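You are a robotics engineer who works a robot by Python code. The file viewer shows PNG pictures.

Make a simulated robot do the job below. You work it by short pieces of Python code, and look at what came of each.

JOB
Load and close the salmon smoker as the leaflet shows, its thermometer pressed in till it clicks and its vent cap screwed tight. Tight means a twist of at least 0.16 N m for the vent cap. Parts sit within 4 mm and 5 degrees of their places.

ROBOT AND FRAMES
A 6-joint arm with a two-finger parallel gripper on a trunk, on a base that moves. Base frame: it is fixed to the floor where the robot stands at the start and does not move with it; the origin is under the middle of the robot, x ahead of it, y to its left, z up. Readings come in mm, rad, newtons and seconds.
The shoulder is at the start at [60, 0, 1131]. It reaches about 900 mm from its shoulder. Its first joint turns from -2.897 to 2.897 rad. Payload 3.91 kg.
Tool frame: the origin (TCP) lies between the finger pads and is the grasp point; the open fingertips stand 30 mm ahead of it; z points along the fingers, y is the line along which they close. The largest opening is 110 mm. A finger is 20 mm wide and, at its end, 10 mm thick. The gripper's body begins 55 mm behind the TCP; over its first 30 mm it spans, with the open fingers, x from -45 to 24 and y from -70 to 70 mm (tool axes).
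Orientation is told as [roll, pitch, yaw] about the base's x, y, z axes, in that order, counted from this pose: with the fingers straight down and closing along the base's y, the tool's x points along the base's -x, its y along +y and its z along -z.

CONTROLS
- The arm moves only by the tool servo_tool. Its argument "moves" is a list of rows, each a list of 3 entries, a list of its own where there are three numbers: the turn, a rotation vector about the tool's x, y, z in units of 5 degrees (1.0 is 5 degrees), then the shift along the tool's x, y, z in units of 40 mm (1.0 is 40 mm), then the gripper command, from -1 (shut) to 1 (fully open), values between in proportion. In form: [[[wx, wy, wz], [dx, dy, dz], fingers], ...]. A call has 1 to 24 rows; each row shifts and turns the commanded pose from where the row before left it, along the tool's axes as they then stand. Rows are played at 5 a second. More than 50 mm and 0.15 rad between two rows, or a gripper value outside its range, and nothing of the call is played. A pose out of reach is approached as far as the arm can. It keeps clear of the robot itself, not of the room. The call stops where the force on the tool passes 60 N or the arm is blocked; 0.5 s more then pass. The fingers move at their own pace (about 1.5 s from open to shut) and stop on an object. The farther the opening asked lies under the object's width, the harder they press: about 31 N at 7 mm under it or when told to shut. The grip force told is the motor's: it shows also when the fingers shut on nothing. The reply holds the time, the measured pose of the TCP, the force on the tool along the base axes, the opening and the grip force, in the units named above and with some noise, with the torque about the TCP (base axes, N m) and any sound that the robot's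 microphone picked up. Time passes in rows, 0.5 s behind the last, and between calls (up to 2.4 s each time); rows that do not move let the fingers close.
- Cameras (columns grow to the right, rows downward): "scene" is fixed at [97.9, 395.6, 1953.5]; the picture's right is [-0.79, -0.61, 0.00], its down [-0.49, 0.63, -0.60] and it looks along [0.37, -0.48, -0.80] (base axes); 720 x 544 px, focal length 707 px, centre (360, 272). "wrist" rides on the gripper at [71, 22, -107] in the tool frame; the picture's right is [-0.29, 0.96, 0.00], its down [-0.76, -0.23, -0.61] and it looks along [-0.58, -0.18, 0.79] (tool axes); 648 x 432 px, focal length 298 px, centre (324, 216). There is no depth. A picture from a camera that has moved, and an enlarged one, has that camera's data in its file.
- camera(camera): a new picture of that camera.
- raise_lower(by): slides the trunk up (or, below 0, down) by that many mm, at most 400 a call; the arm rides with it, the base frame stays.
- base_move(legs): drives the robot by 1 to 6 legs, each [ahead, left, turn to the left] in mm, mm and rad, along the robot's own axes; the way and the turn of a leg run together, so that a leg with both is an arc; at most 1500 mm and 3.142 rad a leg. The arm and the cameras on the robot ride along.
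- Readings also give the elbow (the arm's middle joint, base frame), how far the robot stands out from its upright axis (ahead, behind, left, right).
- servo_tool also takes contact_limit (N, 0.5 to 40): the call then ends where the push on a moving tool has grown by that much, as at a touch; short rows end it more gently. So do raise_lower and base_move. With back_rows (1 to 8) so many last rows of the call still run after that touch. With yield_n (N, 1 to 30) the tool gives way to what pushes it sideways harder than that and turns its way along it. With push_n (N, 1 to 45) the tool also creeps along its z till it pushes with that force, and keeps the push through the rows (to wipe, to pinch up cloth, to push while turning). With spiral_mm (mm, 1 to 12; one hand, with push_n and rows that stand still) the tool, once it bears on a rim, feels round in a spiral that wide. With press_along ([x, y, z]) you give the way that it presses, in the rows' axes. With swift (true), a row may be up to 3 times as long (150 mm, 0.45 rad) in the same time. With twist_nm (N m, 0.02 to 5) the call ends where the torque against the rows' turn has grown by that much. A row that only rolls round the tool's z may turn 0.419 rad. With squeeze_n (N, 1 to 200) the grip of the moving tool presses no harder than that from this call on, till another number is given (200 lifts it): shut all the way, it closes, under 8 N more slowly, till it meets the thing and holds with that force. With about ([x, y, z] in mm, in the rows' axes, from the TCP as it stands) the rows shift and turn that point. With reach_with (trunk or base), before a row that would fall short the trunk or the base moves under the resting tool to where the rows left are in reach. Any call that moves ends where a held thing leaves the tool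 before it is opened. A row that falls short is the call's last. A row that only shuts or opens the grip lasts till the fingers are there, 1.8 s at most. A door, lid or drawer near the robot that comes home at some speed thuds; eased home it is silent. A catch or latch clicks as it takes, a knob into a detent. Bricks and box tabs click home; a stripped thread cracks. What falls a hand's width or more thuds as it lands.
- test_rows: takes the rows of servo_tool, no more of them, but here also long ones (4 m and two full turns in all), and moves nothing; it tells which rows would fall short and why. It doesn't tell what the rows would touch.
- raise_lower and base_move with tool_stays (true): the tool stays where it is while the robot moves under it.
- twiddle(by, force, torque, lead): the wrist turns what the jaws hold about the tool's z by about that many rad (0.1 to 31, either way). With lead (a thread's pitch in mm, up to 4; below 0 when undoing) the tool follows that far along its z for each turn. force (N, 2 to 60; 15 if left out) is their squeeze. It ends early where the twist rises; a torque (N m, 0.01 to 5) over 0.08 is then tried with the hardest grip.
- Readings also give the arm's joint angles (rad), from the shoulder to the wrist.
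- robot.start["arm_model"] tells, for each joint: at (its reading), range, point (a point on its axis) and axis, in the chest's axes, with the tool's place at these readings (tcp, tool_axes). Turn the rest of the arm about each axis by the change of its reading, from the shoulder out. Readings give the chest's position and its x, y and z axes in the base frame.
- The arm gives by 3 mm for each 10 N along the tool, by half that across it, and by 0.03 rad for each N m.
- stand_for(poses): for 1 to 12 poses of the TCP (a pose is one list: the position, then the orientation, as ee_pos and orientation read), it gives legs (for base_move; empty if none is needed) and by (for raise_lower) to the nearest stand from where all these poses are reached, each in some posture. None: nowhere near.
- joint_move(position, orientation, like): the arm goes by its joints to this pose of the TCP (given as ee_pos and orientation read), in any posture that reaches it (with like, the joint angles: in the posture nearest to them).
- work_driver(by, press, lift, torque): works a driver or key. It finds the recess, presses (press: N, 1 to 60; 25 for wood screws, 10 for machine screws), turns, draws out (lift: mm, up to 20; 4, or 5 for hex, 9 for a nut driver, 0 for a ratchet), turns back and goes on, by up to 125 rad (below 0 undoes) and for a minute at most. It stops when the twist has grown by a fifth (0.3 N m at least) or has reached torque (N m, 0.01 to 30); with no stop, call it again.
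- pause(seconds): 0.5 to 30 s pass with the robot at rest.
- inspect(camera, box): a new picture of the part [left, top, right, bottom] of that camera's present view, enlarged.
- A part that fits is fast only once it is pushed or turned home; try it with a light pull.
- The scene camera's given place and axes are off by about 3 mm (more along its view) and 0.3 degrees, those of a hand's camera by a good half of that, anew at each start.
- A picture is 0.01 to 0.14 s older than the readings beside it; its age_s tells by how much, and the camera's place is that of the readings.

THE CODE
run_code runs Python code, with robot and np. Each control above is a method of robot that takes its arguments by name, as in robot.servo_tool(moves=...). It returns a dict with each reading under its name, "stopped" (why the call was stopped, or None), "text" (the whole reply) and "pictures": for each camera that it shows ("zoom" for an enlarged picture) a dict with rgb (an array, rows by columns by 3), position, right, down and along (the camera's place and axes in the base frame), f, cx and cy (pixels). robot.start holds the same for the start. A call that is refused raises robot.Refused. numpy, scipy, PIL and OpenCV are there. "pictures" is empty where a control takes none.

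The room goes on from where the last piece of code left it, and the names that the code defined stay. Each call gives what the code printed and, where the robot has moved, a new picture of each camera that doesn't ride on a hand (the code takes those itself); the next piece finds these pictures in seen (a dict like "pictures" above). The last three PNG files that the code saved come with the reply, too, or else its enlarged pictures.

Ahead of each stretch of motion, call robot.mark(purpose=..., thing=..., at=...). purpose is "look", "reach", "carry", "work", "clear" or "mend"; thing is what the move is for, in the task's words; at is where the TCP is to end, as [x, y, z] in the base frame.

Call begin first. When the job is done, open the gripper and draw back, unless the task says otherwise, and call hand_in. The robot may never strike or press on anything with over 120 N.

Request:
begin()

```text
The code runs in /workdir/runs/start0.
time: 0.0
ee_pos: [-77.3, -384.2, 1186.6]
orientation: [0.002, 0.002, 0.0]
force: [0.4, -0.1, -0.6]
torque: [-0.01, 0.02, 0.02]
grip_width: 109.9
grip_force: 0.1
joint angles: [1.911, 0.311, 0.0, 1.456, 0.0, 1.375, -1.911]
elbow: [29.4, -81.0, 1487.1]
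trunk travel left (down, up): [-571.0, 19.0]
robot x, y, heading: [0.8, 0.0, -0.003]
stands out: [296.0, 296.0, 296.0, 454.0]
chest position: [-0.3, -1.1, 1131.5]
chest axes: [[1.0, 0.0, 0.0005], [0.0, 1.0, 0.0003], [-0.0005, -0.0003, 1.0]]
at 0 s; pictures: scene
```

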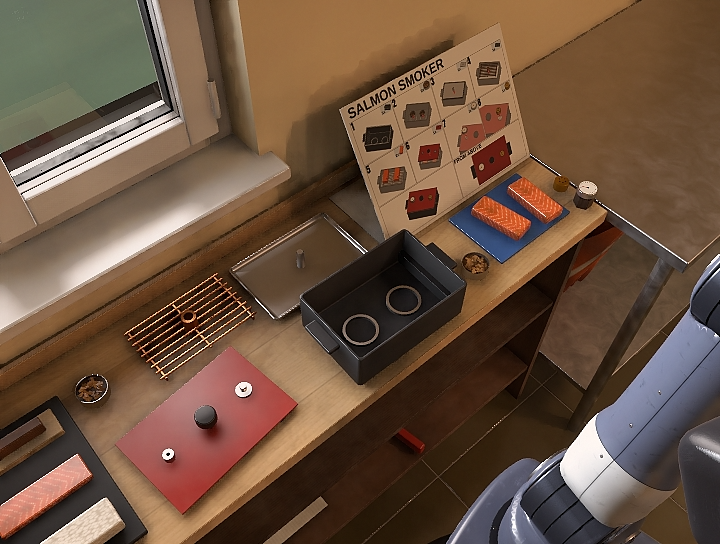

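```python
from PIL import Image
import json
def save(p,name):
    Image.fromarray(np.asarray(p['rgb']).astype(np.uint8)).save(name)
print(robot.start.keys())
print(robot.start['arm_model'])
sc=robot.start['pictures']['scene']
print({k:v for k,v in sc.items() if k!='rgb'})
r=robot.inspect(camera='scene',box=[330,15,540,245]); z=r['pictures']['zoom']; print({k:v for k,v in z.items() if k!='rgb'}, z['rgb'].shape); save(z,'a.png')
r=robot.inspect(camera='scene',box=[340,75,450,165]); save(r['pictures']['zoom'],'b.png')
r=robot.inspect(camera='scene',box=[420,35,530,125]); save(r['pictures']['zoom'],'c.png')
```

```text
dict_keys(['stopped', 'text', 'time', 'ee_pos', 'orientation', 'force', 'torque', 'grip_width', 'grip_force', 'joint angles', 'elbow', 'trunk travel left (down, up)', 'robot x, y, heading', 'stands out', 'chest position', 'chest axes', 'pictures', 'arm_model'])
{'at': [1.91201, 0.31067, 0.0, 1.45473, 0.0, 1.37602, -1.91201], 'range': [[-2.86234, 2.86234], [-1.46608, 2.05949], [0.0, 0.0], [0.03491, 2.6529], [-2.86234, 2.86234], [-2.00713, 2.00713], [-3.00197, 3.00197]], 'point': [[60.5, 0.3, -165.5], [60.6, 0.4, 0.1], [49.5, -31.1, 104.1], [33.1, -77.5, 355.9], [-0.2, -171.4, 305.7], [-75.3, -382.7, 261.6], [-75.3, -382.7, 191.6]], 'axis': [[-0.0005, -0.0003, -1.0], [0.9424, -0.3346, -0.0004], [0.0, 0.0, 0.0], [0.9424, -0.3346, -0.0004], [-0.3284, -0.9246, -0.193], [0.9424, -0.3346, -0.0005], [-0.0006, -0.0003, -1.0]], 'slides': [False, False, False, False, False, False, False], 'tcp': [-75.4, -382.8, 56.6], 'tool_axes': [[-1.0, 0.0001, 0.0006], [0.0001, 1.0, -0.0003], [-0.0006, -0.0003, -1.0]]}
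{'position': array([  97.9,  395.6, 1953.5]), 'right': array([-0.7898, -0.6133,  0.    ]), 'down': array([-0.4892,  0.6299, -0.6033]), 'along': array([ 0.37  , -0.4765, -0.7975]), 'f': 706.8, 'cx': 360.0, 'cy': 272.0, 'age_s': 0.032}
{'position': array([  97.9,  395.6, 1953.5]), 'right': array([-0.7898, -0.6133,  0.    ]), 'down': array([-0.4892,  0.6299, -0.6033]), 'along': array([ 0.37  , -0.4765, -0.7975]), 'f': 1671.7, 'cx': 182.6, 'cy': 607.9, 'age_s': 0.032} (544, 720, 3)
at 0 s; pictures: a.png, b.png, c.png
```

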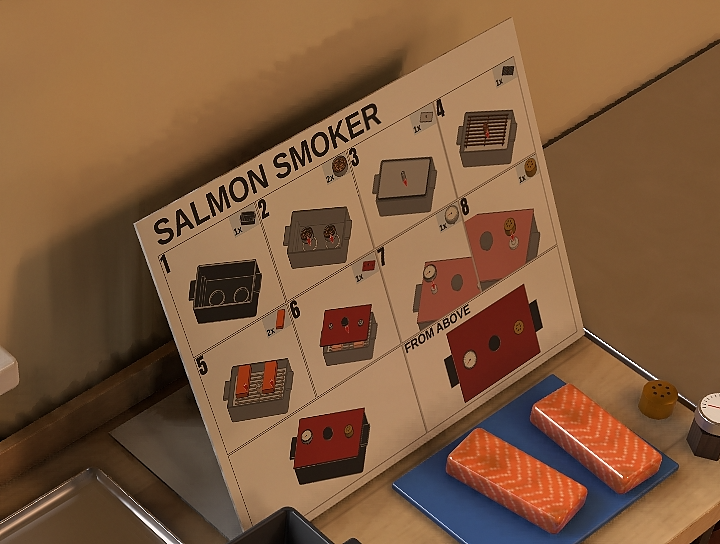

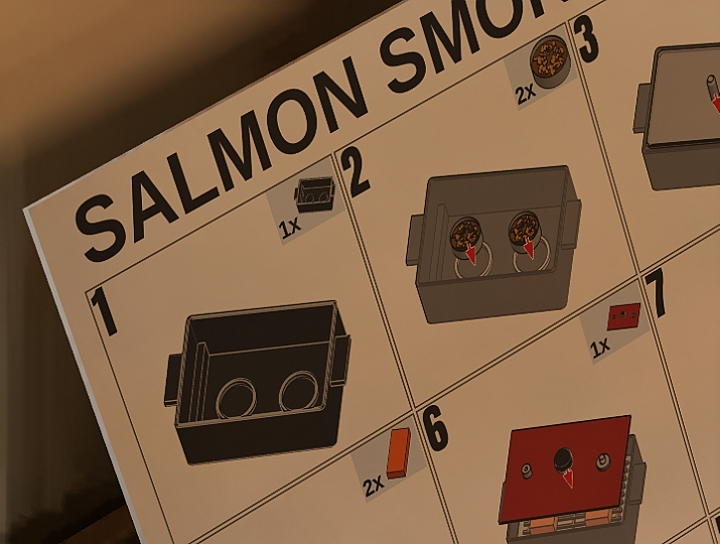

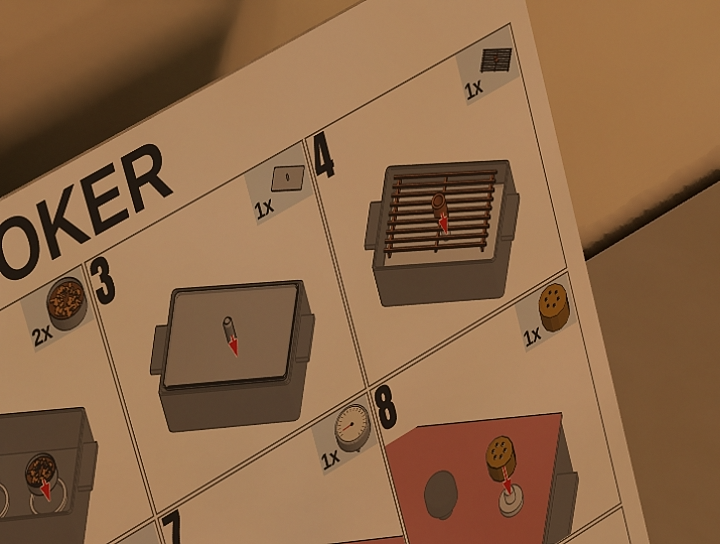

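```python
def zoom(box,name=None,cam='scene'):
    r=robot.inspect(camera=cam,box=box); z=r['pictures']['zoom']
    if name: save(z,name)
    return z
zoom([360,135,460,210],'a.png');zoom([435,80,535,190],'b.png');zoom([380,160,490,245],'c.png')
```

```text
at 0 s; pictures: a.png, b.png, c.png
```

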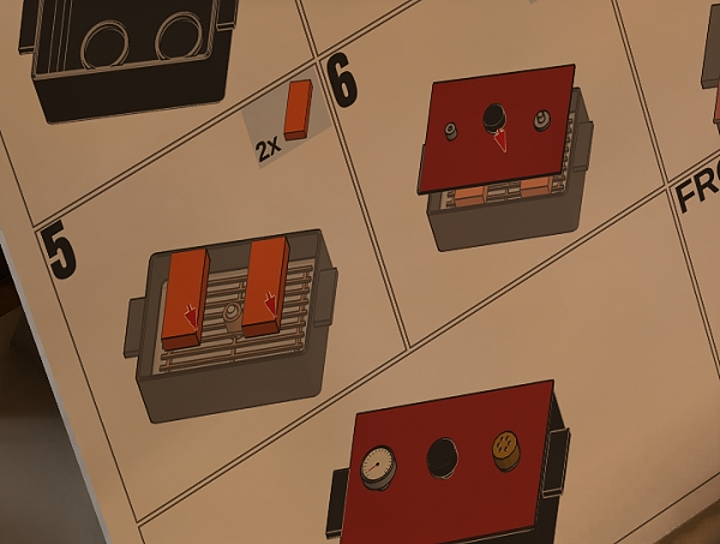

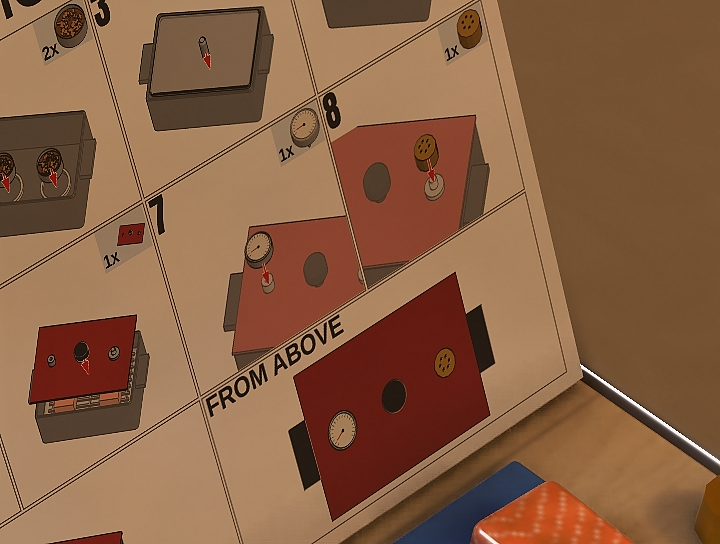

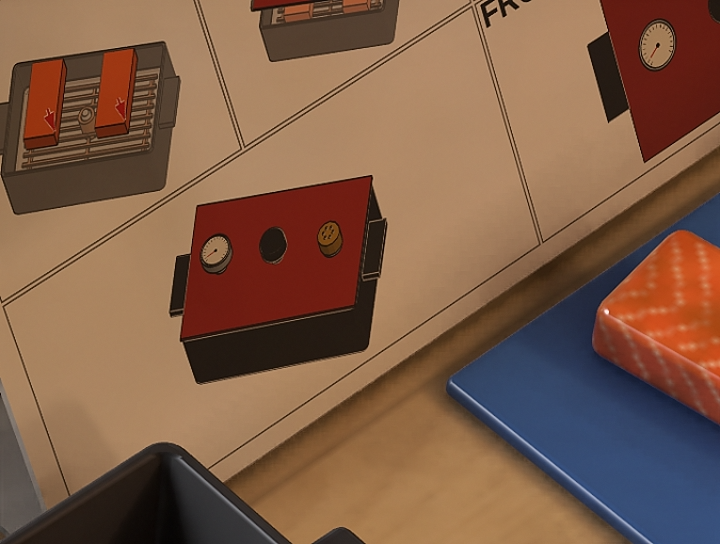

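```python
Z={}
Z['box']=zoom([280,215,500,395],'a.png');Z['tray']=zoom([215,200,385,330],'b.png');Z['rack']=zoom([110,260,270,390],'c.png')
```

```text
at 0 s; pictures: a.png, b.png, c.png
```

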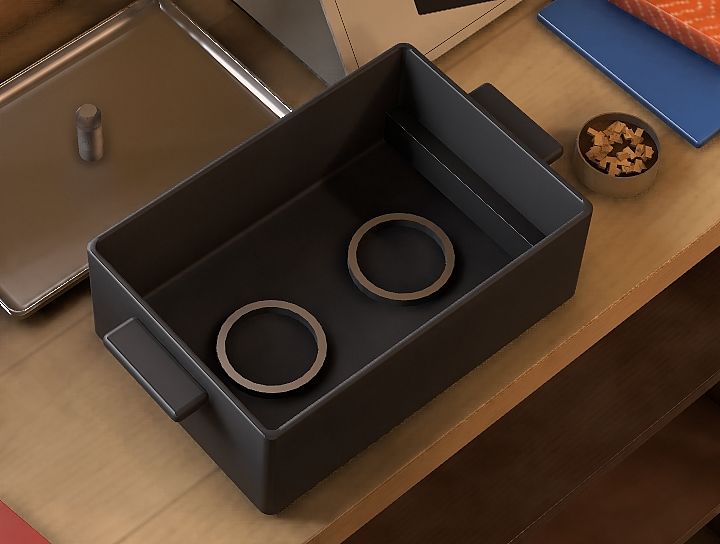

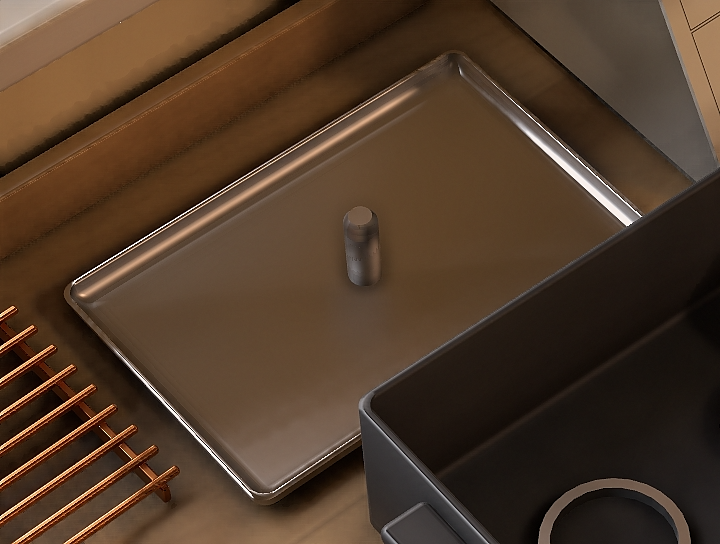

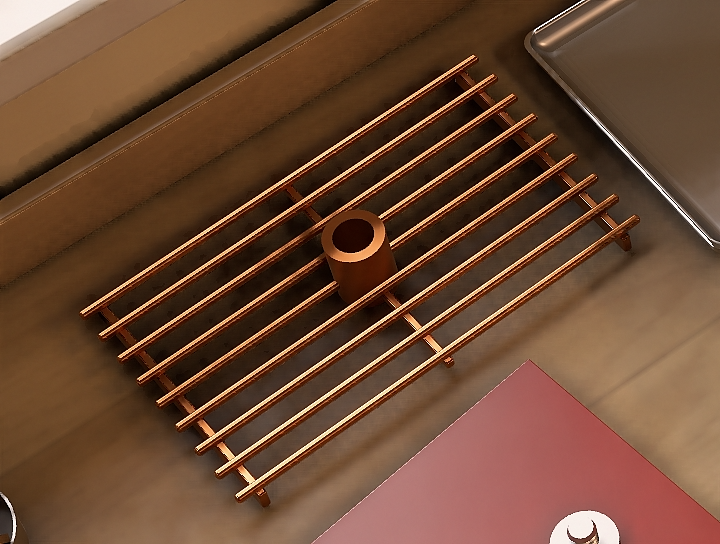

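```python
Z['lid']=zoom([100,340,320,520],'a.png');Z['fish']=zoom([440,160,610,290],'b.png');Z['small']=zoom([535,160,625,228],'c.png')
```

```text
at 0 s; pictures: a.png, b.png, c.png
```

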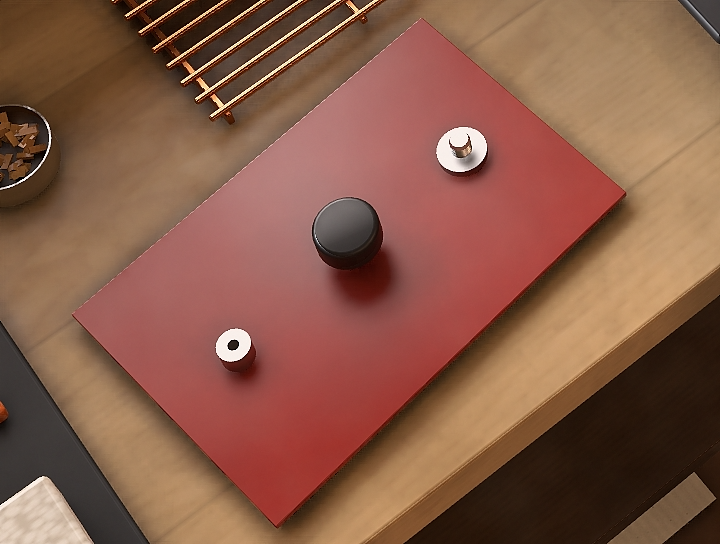

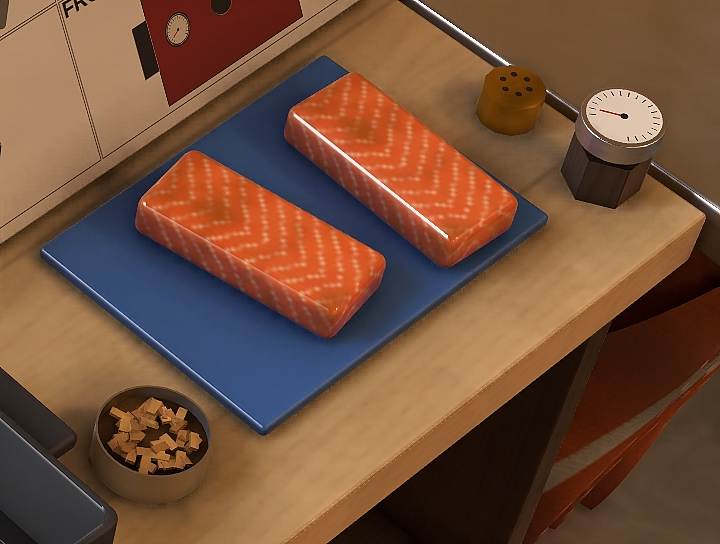

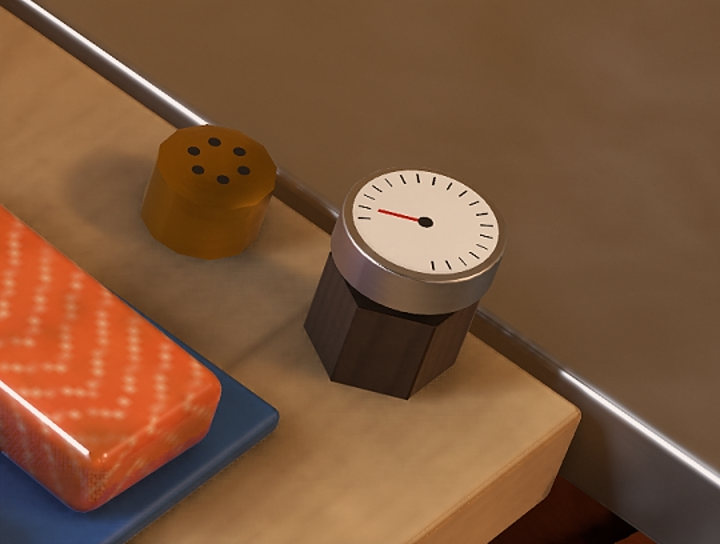

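```python
r=robot.camera(camera='wrist'); w0=r['pictures']['wrist']; save(w0,'a.png'); print({k:v for k,v in w0.items() if k!='rgb'})
Z['left']=zoom([0,360,240,544],'b.png');Z['cup']=zoom([55,360,130,416],'c.png')
print(r['text'])
```

```text
{'position': array([-147.6, -362.2, 1294.5]), 'right': array([0.2897, 0.9572, 0.0022]), 'down': array([ 0.7602, -0.2316,  0.6072]), 'along': array([ 0.5816, -0.1742, -0.7946]), 'f': 298.2, 'cx': 324.0, 'cy': 216.0, 'age_s': 0.023}
taken
at 0 s; pictures: a.png, b.png, c.png
```

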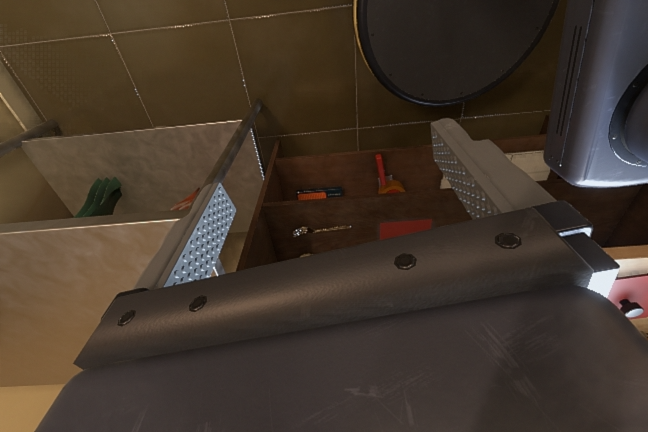

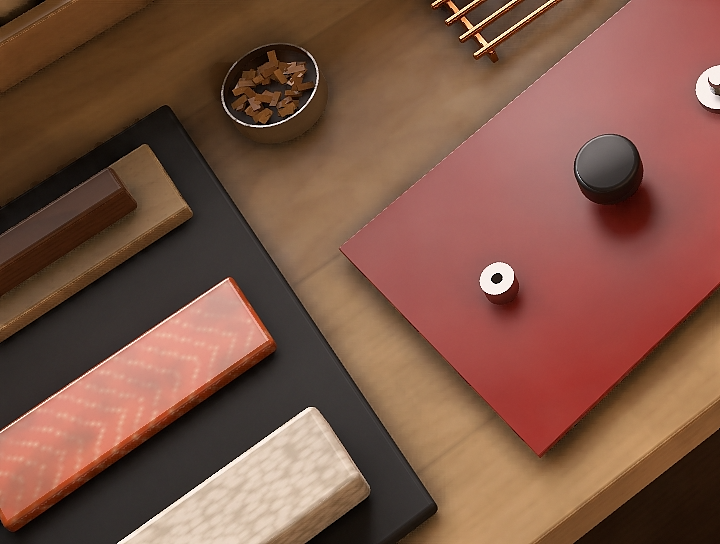

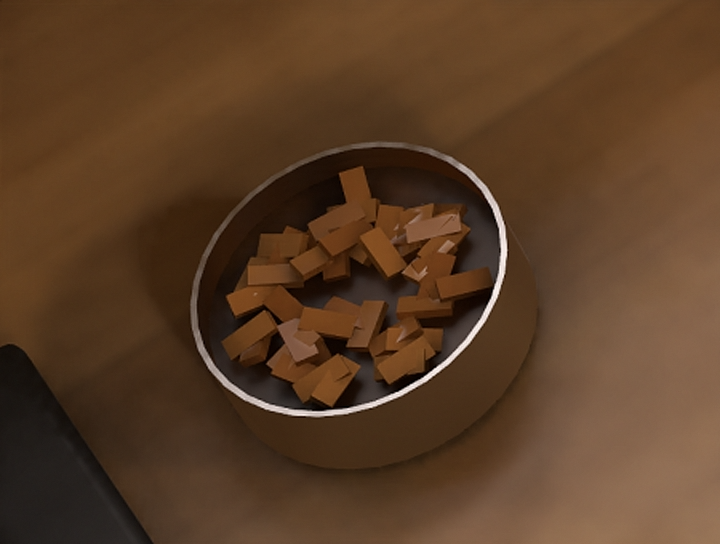

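```python
from scipy.spatial.transform import Rotation as Rot
import cv2
def ray(p,u,v):
    d=np.array(p['along'])+np.array(p['right'])*(u-p['cx'])/p['f']+np.array(p['down'])*(v-p['cy'])/p['f']
    return np.array(p['position'],float),d/np.linalg.norm(d)
def onz(p,u,v,z):
    o,d=ray(p,u,v); return o+d*(z-o[2])/d[2]
def proj(p,X):
    X=np.asarray(X,float)-np.array(p['position']); a=X@np.array(p['along'])
    return np.stack([p['cx']+p['f']*(X@np.array(p['right']))/a,p['cy']+p['f']*(X@np.array(p['down']))/a],-1)
def tri(*obs):
    A=np.zeros((3,3));b=np.zeros(3);rs=[]
    for p,u,v in obs:
        o,d=ray(p,u,v);M=np.eye(3)-np.outer(d,d);A+=M;b+=M@o;rs.append((o,M))
    X=np.linalg.solve(A,b); return X,[round(float(np.linalg.norm(M@(X-o))),2) for o,M in rs]
np.set_printoptions(precision=2,suppress=True)
wz=zoom([560,235,648,335],'a.png','wrist')
wz2=zoom([180,190,320,290],'b.png','wrist')
```

```text
at 0 s; pictures: a.png, b.png
```

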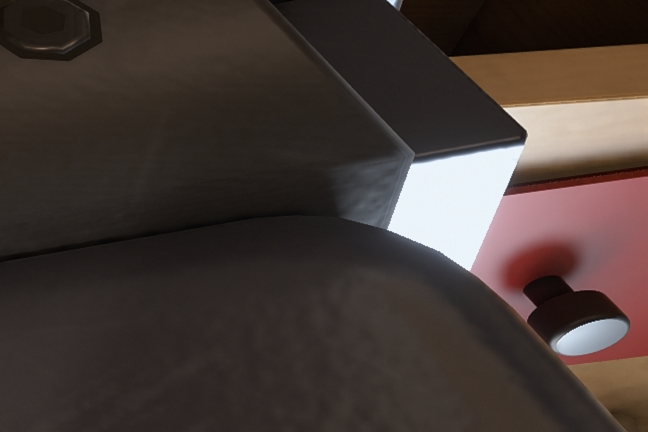

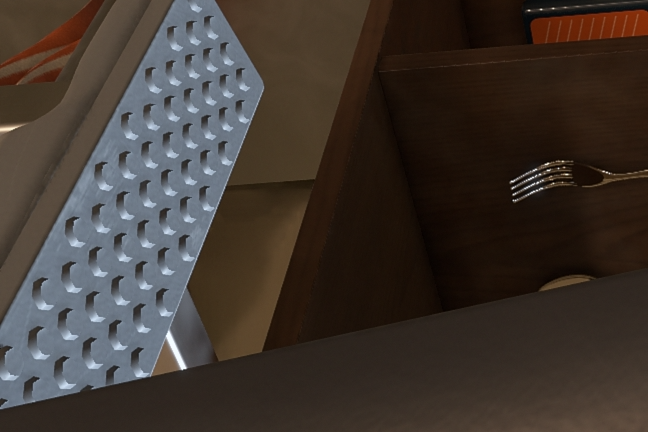

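```python
X,e=tri((wz,590,336),(Z['lid'],345.5,227.5));print(X,e)
# counter's top front edge: scene line vs wrist line
for z in [860,880,900,920,940,960,980]:
    a=onz(Z['lid'],720,264,z);b=onz(Z['lid'],364,544,z);c=onz(Z['small'],580,408,z)
    w=onz(wz,648,97,z);w2=onz(wz,502,106,z)
    print(z,a,b,c,w,w2)
```

```text
[613.78 145.2  890.67] [3.54, 3.54]
860 [447.04  29.66 860.  ] [492.83 258.57 860.  ] [ 296.89 -698.2   860.  ] [467.58 149.62 860.  ] [454.07  84.54 860.  ]
880 [440.65  36.36 880.  ] [485.6  261.07 880.  ] [ 293.25 -678.19  880.  ] [439.26 126.06 880.  ] [426.38  63.98 880.  ]
900 [434.27  43.05 900.  ] [478.38 263.58 900.  ] [ 289.61 -658.18  900.  ] [410.94 102.5  900.  ] [398.68  43.41 900.  ]
920 [427.88  49.74 920.  ] [471.16 266.08 920.  ] [ 285.97 -638.18  920.  ] [382.63  78.94 920.  ] [370.99  22.85 920.  ]
940 [421.5   56.44 940.  ] [463.93 268.59 940.  ] [ 282.33 -618.17  940.  ] [354.31  55.38 940.  ] [343.29   2.29 940.  ]
960 [415.11  63.13 960.  ] [456.71 271.1  960.  ] [ 278.69 -598.17  960.  ] [325.99  31.82 960.  ] [315.6  -18.28 960.  ]
980 [408.73  69.82 980.  ] [449.49 273.6  980.  ] [ 275.05 -578.16  980.  ] [297.68   8.26 980.  ] [287.9  -38.84 980.  ]
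at 0 s; pictures: none, as the robot has not moved
```

```python
def mosaic(x0=0,y0=0,x1=720,y1=544,S=6,cam='scene'):
    W,H=(720,544) if cam=='scene' else (648,432)
    bw,bh=W/S,H/S
    base=robot.camera(camera=cam)['pictures'][cam]
    F=base['f']*S; CX=(base['cx']-x0)*S; CY=(base['cy']-y0)*S
    out=np.zeros((int((y1-y0)*S),int((x1-x0)*S),3),np.uint8)
    ys=list(np.arange(y0,y1,int(bh)-2)); xs=list(np.arange(x0,x1,int(bw)-2))
    for y in ys:
        for x in xs:
            xx=min(x,W-bw);yy=min(y,H-np.ceil(bh))
            z=robot.inspect(camera=cam,box=[int(xx),int(yy),int(xx+bw),int(yy+bh)])['pictures']['zoom']
            s=F/z['f']
            M=np.array([[s,0,CX-s*z['cx']+0.5*(s-1)],[0,s,CY-s*z['cy']+0.5*(s-1)]])
            im=cv2.warpAffine(np.asarray(z['rgb']).astype(np.uint8),M,(out.shape[1],out.shape[0]),flags=cv2.INTER_LINEAR)
            m=cv2.warpAffine(np.full(z['rgb'].shape[:2],255,np.uint8),M,(out.shape[1],out.shape[0]),flags=cv2.INTER_LINEAR)==255
            out[m]=im[m]
    p=dict(base);p.update(rgb=out,f=F,cx=CX,cy=CY);return p
import time
t=time.time();M0=mosaic();print(time.time()-t,M0['rgb'].shape)
def crop(p,box,name=None,s=1,gam=1.0,grid=None):
    x0,y0,x1,y1=[int(v) for v in box]
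    im=np.asarray(p['rgb'])[y0:y1,x0:x1].astype(np.uint8)
    if s!=1: im=cv2.resize(im,None,fx=s,fy=s,interpolation=cv2.INTER_CUBIC)
    if gam!=1: im=(255*(im/255.)**gam).astype(np.uint8)
    q=dict(p);q.update(rgb=im,f=p['f']*s,cx=(p['cx']-x0)*s,cy=(p['cy']-y0)*s)
    if name: save(q,name)
    return q
def ortho(p,O,U,V,w,h,res):
    # picture of the plane O+U*a+V*b ; res px/mm
    a,b=np.meshgrid((np.arange(int(w*res))+.5)/res,(np.arange(int(h*res))+.5)/res)
    X=np.array(O)+a[...,None]*np.array(U)+b[...,None]*np.array(V)
    uv=(proj(p,X)-0.5).astype(np.float32)
    return cv2.remap(np.asarray(p['rgb']).astype(np.uint8),uv[...,0],uv[...,1],cv2.INTER_LINEAR)
im=ortho(M0,[1000,450,852],[0,-1,0],[-1,0,0],1300,800,1)
for x in range(200,1001,100):
    cv2.line(im,(0,1000-x),(1300,1000-x),(0,255,0),1);cv2.putText(im,str(x),(2,1000-x-2),0,.4,(255,255,255))
for y in range(400,-851,-100):
    cv2.line(im,(450-y,0),(450-y,800),(0,255,0),1);cv2.putText(im,str(y),(452-y,12),0,.4,(255,255,255))
Image.fromarray(im).save('a.png')
crop(M0,[1950,100,3250,1450],'b.png',gam=.7)
```

```text
40.295071840286255 (3264, 4320, 3)
at 0 s; pictures: a.png, b.png
```

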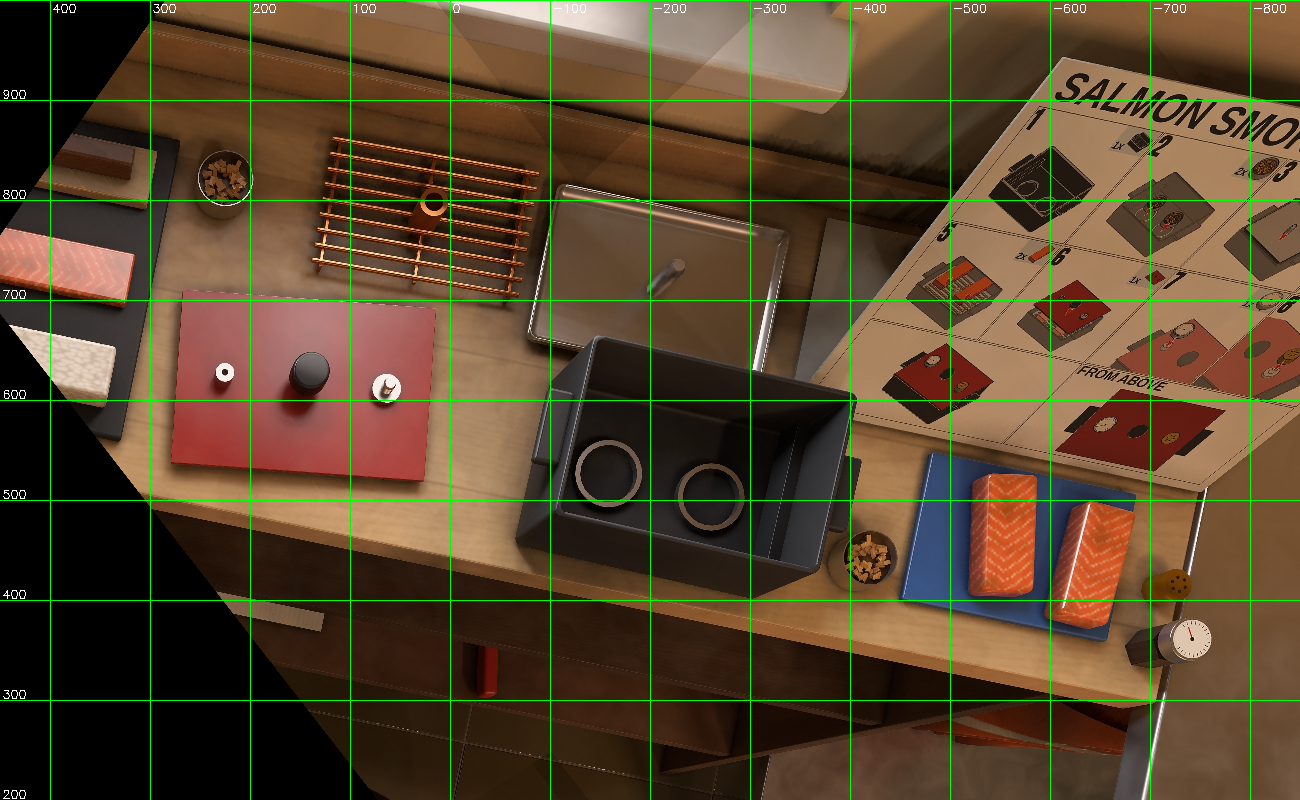

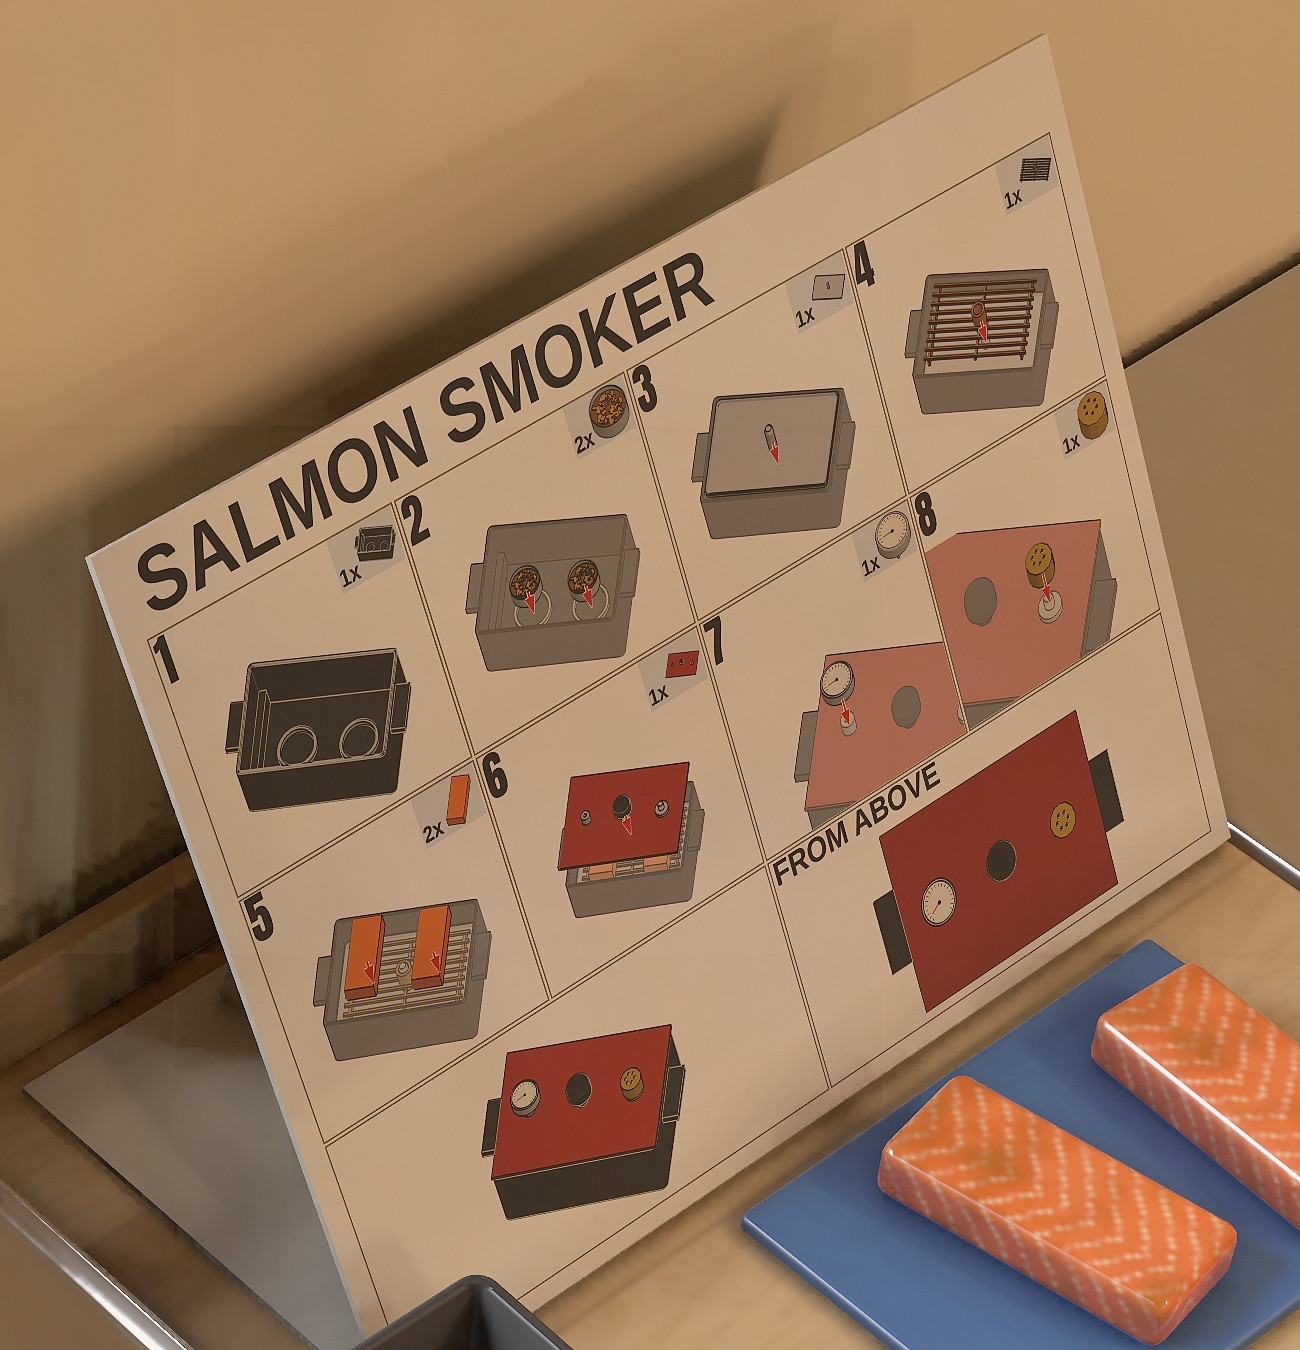

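```python
cb=crop(M0,[1720,1320,2920,2360],'a.png',gam=.55)
# leaflet frame corners (mosaic px)
TL=np.array([1950+148,100+638]);TR=np.array([1950+1049.5,100+133]);BR=np.array([1950+1211,100+831])
# sheet bottom right corner on the counter
P=onz(M0,1950+1231,100+840,852);Q=onz(M0,1950+530,100+1318,852);print(P,Q)
U=(P-Q)/np.linalg.norm(P-Q);print(U,np.degrees(np.arctan2(U[1],U[0])))
N0=np.array([-U[1],U[0],0])
for lean in np.radians([5,10,15,20,25,30]):
    up=np.array([0,0,1.])*np.cos(lean)+N0*np.sin(lean); n=np.cross(U,up)
    def onp(px):
        o,d=ray(M0,*px);X=o+d*((P-o)@n)/(d@n);return np.array([(X-P)@U,(X-P)@up])
    print(np.degrees(lean),onp(TL),onp(TR),onp(BR),onp([1950+386,100+1322]),onp([1950+1047,100+35]))
```

```text
[ 507.07 -749.84  852.  ] [ 579.09 -400.76  852.  ]
[-0.2  -0.98  0.  ] -101.65740697215463
5.0 [-493.79  356.84] [-146.92  354.27] [-13.32  12.05] [-420.46   44.24] [-152.56  388.01]
10.0 [-472.13  330.87] [-111.74  328.39] [-11.99  10.76] [-417.52   39.64] [-114.13  361.02]
14.999999999999998 [-453.26  310.63] [-81.13 308.22] [-10.92   9.79] [-415.11   36.15] [-80.45 339.96]
20.0 [-436.46  294.83] [-53.86 292.48] [-10.01   9.04] [-413.08   33.47] [-50.27 323.55]
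25.0 [-421.17  282.61] [-29.07 280.3 ] [-9.23  8.46] [-411.32   31.37] [-22.67 310.91]
29.999999999999996 [-406.99  273.36] [ -6.09 271.07] [-8.54  8.  ] [-409.75   29.74] [  3.04 301.42]
at 0 s; pictures: a.png
```

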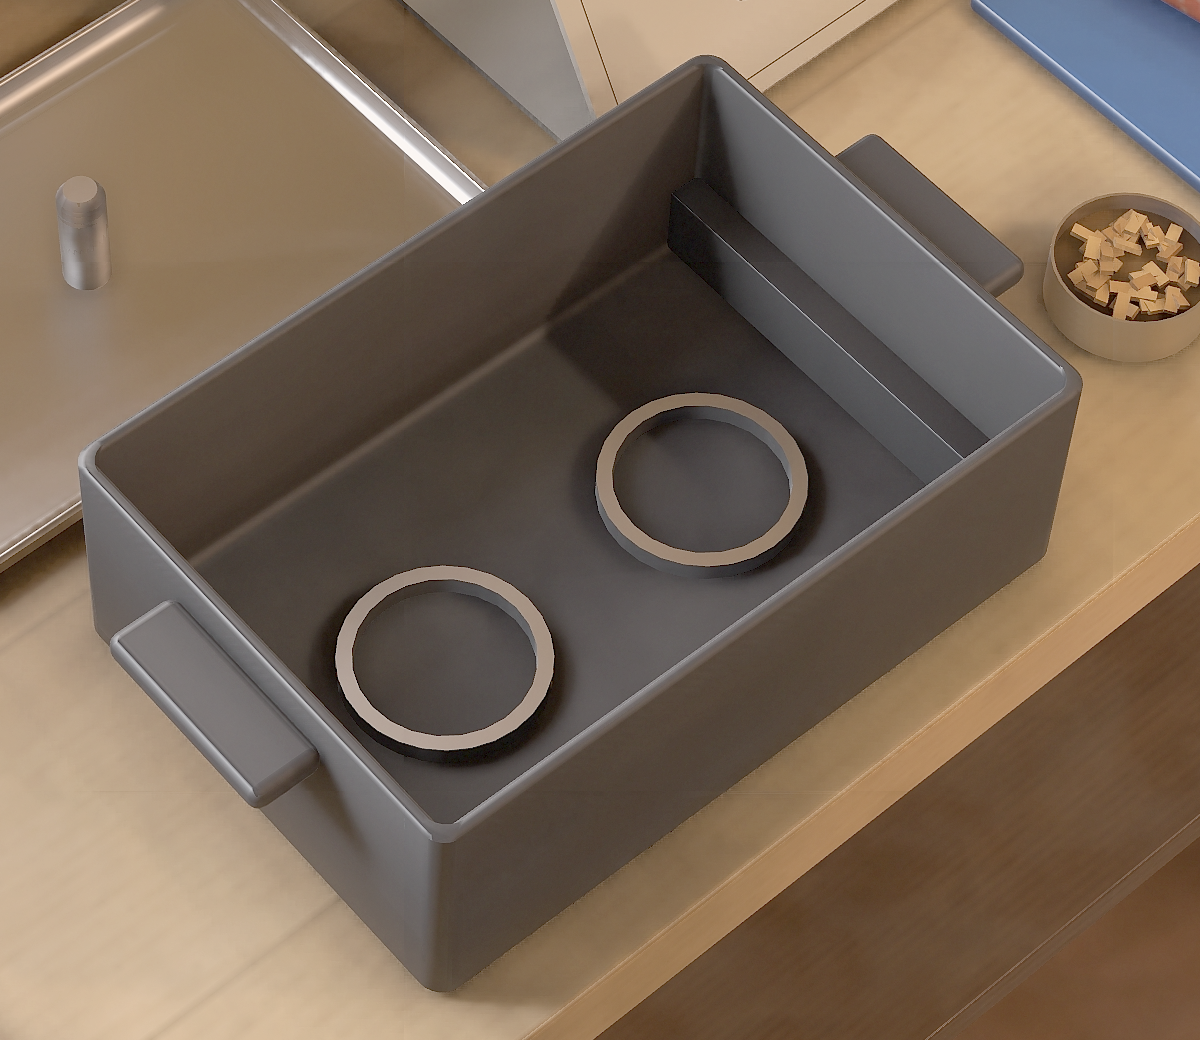

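```python
def height(p,bot,top,z0):
    B=onz(p,*bot,z0);o,d=ray(p,*top)
    t=((B-o)[:2]@d[:2])/(d[:2]@d[:2]);T=o+t*d
    return B,T
for b,t in [((439,992),(441,842)),((1047,552),(1082,385)),((95,630),(79,458))]:
    print(height(cb,b,t,852))
lean=np.radians(29.5);up=np.array([0,0,1.])*np.cos(lean)+N0*np.sin(lean)
L=ortho(M0,P-U*425+up*305,U,-up,430,310,3.2)
Image.fromarray((255*(L/255.)**.65).astype(np.uint8)).save('a.png')
L5=ortho(M0,P-U*412+up*185,U,-up,105,90,12)
Image.fromarray((255*(L5/255.)**.6).astype(np.uint8)).save('b.png')
```

```text
(array([457.26, -66.75, 852.  ]), array([456.82, -67.09, 938.51]))
(array([ 401.56, -304.57,  852.  ]), array([ 401.34, -304.67,  940.55]))
(array([ 617.54, -100.26,  852.  ]), array([ 616.64, -101.2 ,  943.79]))
at 0 s; pictures: a.png, b.png
```

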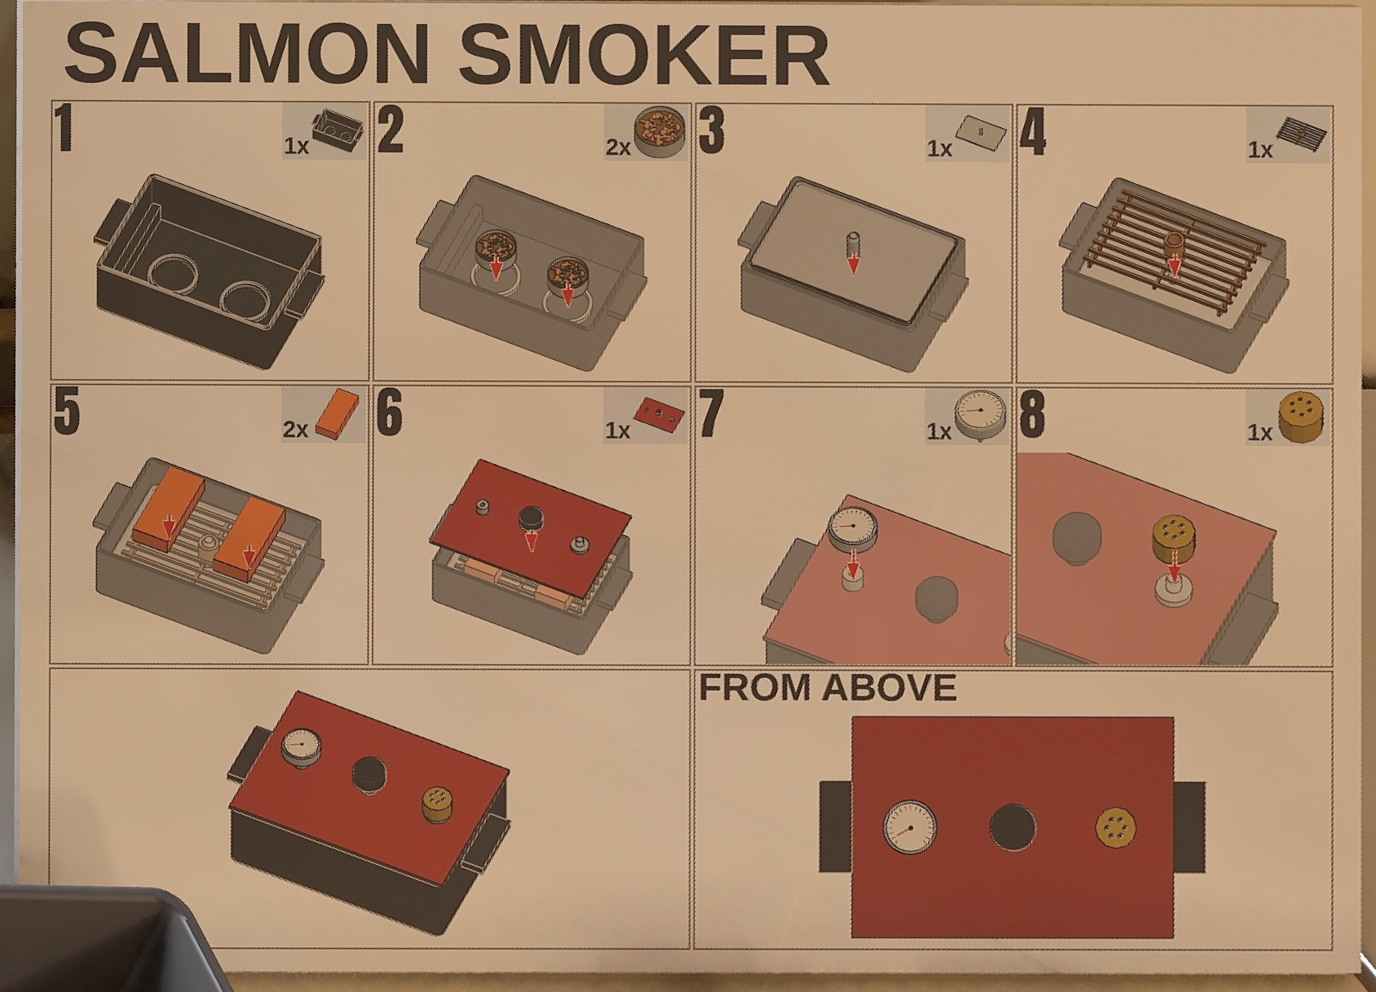

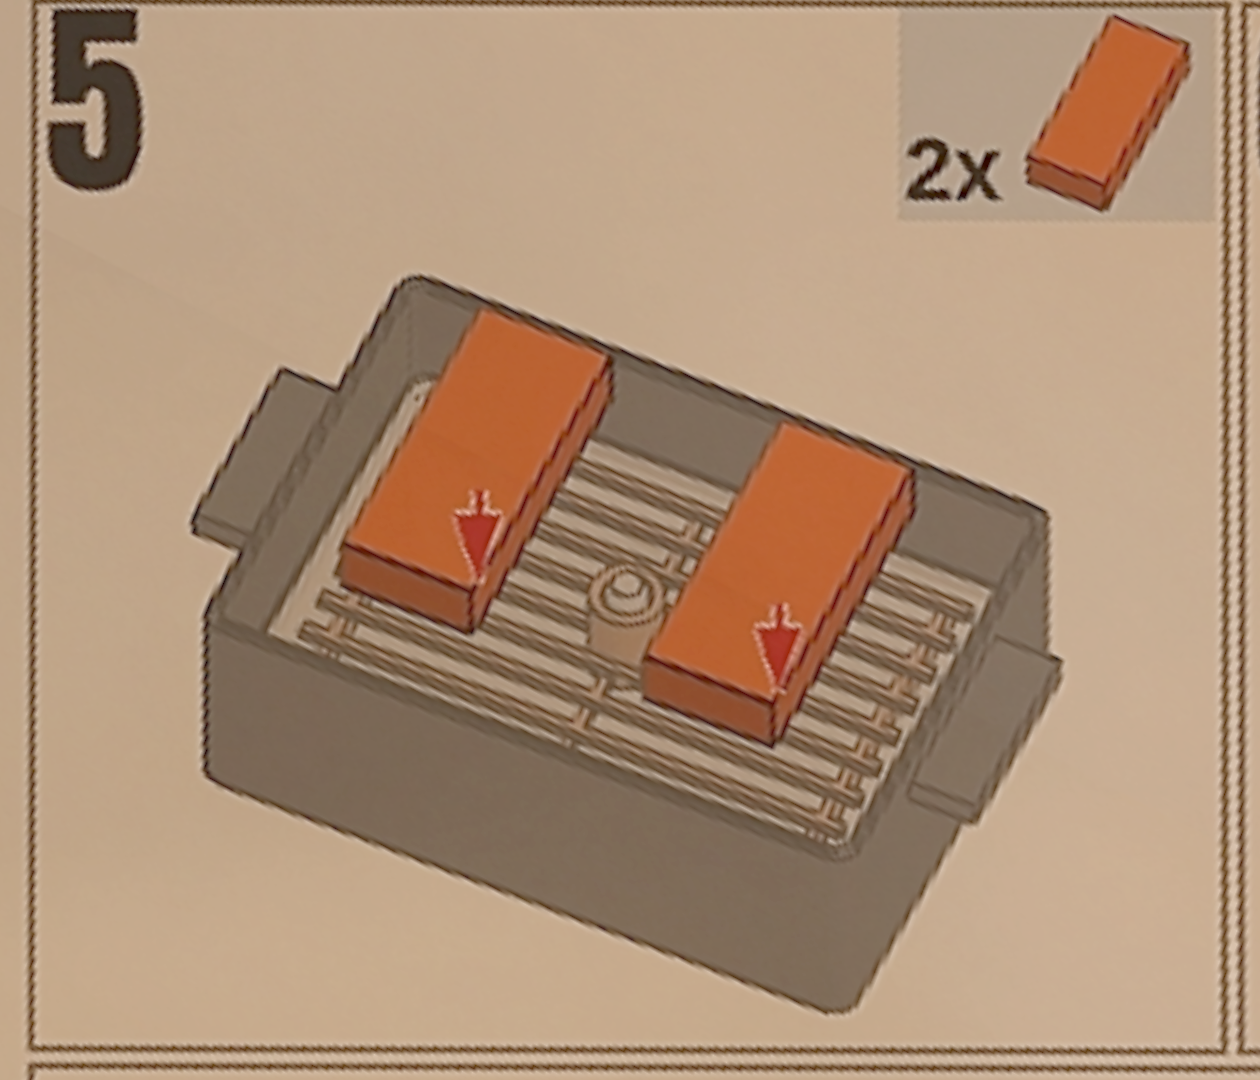

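```python
cs=crop(M0,[900,300,2100,1700],'a.png',gam=.7,s=.7)
cc=crop(M0,[2720,1460,2990,1720],'b.png',gam=.7,s=3)
cf=crop(M0,[1400,1700,4320,3264],'c.png',gam=.5,s=.45)
for i in range(4):
    p=robot.camera(camera='wrist'); print(p.keys() if i==0 else '',p['pictures']['wrist']['position'],p['pictures']['wrist']['along']*1000)
```

```text
dict_keys(['stopped', 'text', 'taken', 'pictures']) [-147.6 -362.2 1294.5] [ 581.6 -174.2 -794.6]
 [-147.6 -362.2 1294.5] [ 581.6 -174.2 -794.6]
 [-147.6 -362.2 1294.5] [ 581.6 -174.2 -794.6]
 [-147.6 -362.2 1294.5] [ 581.6 -174.2 -794.6]
at 0 s; pictures: a.png, b.png, c.png
```

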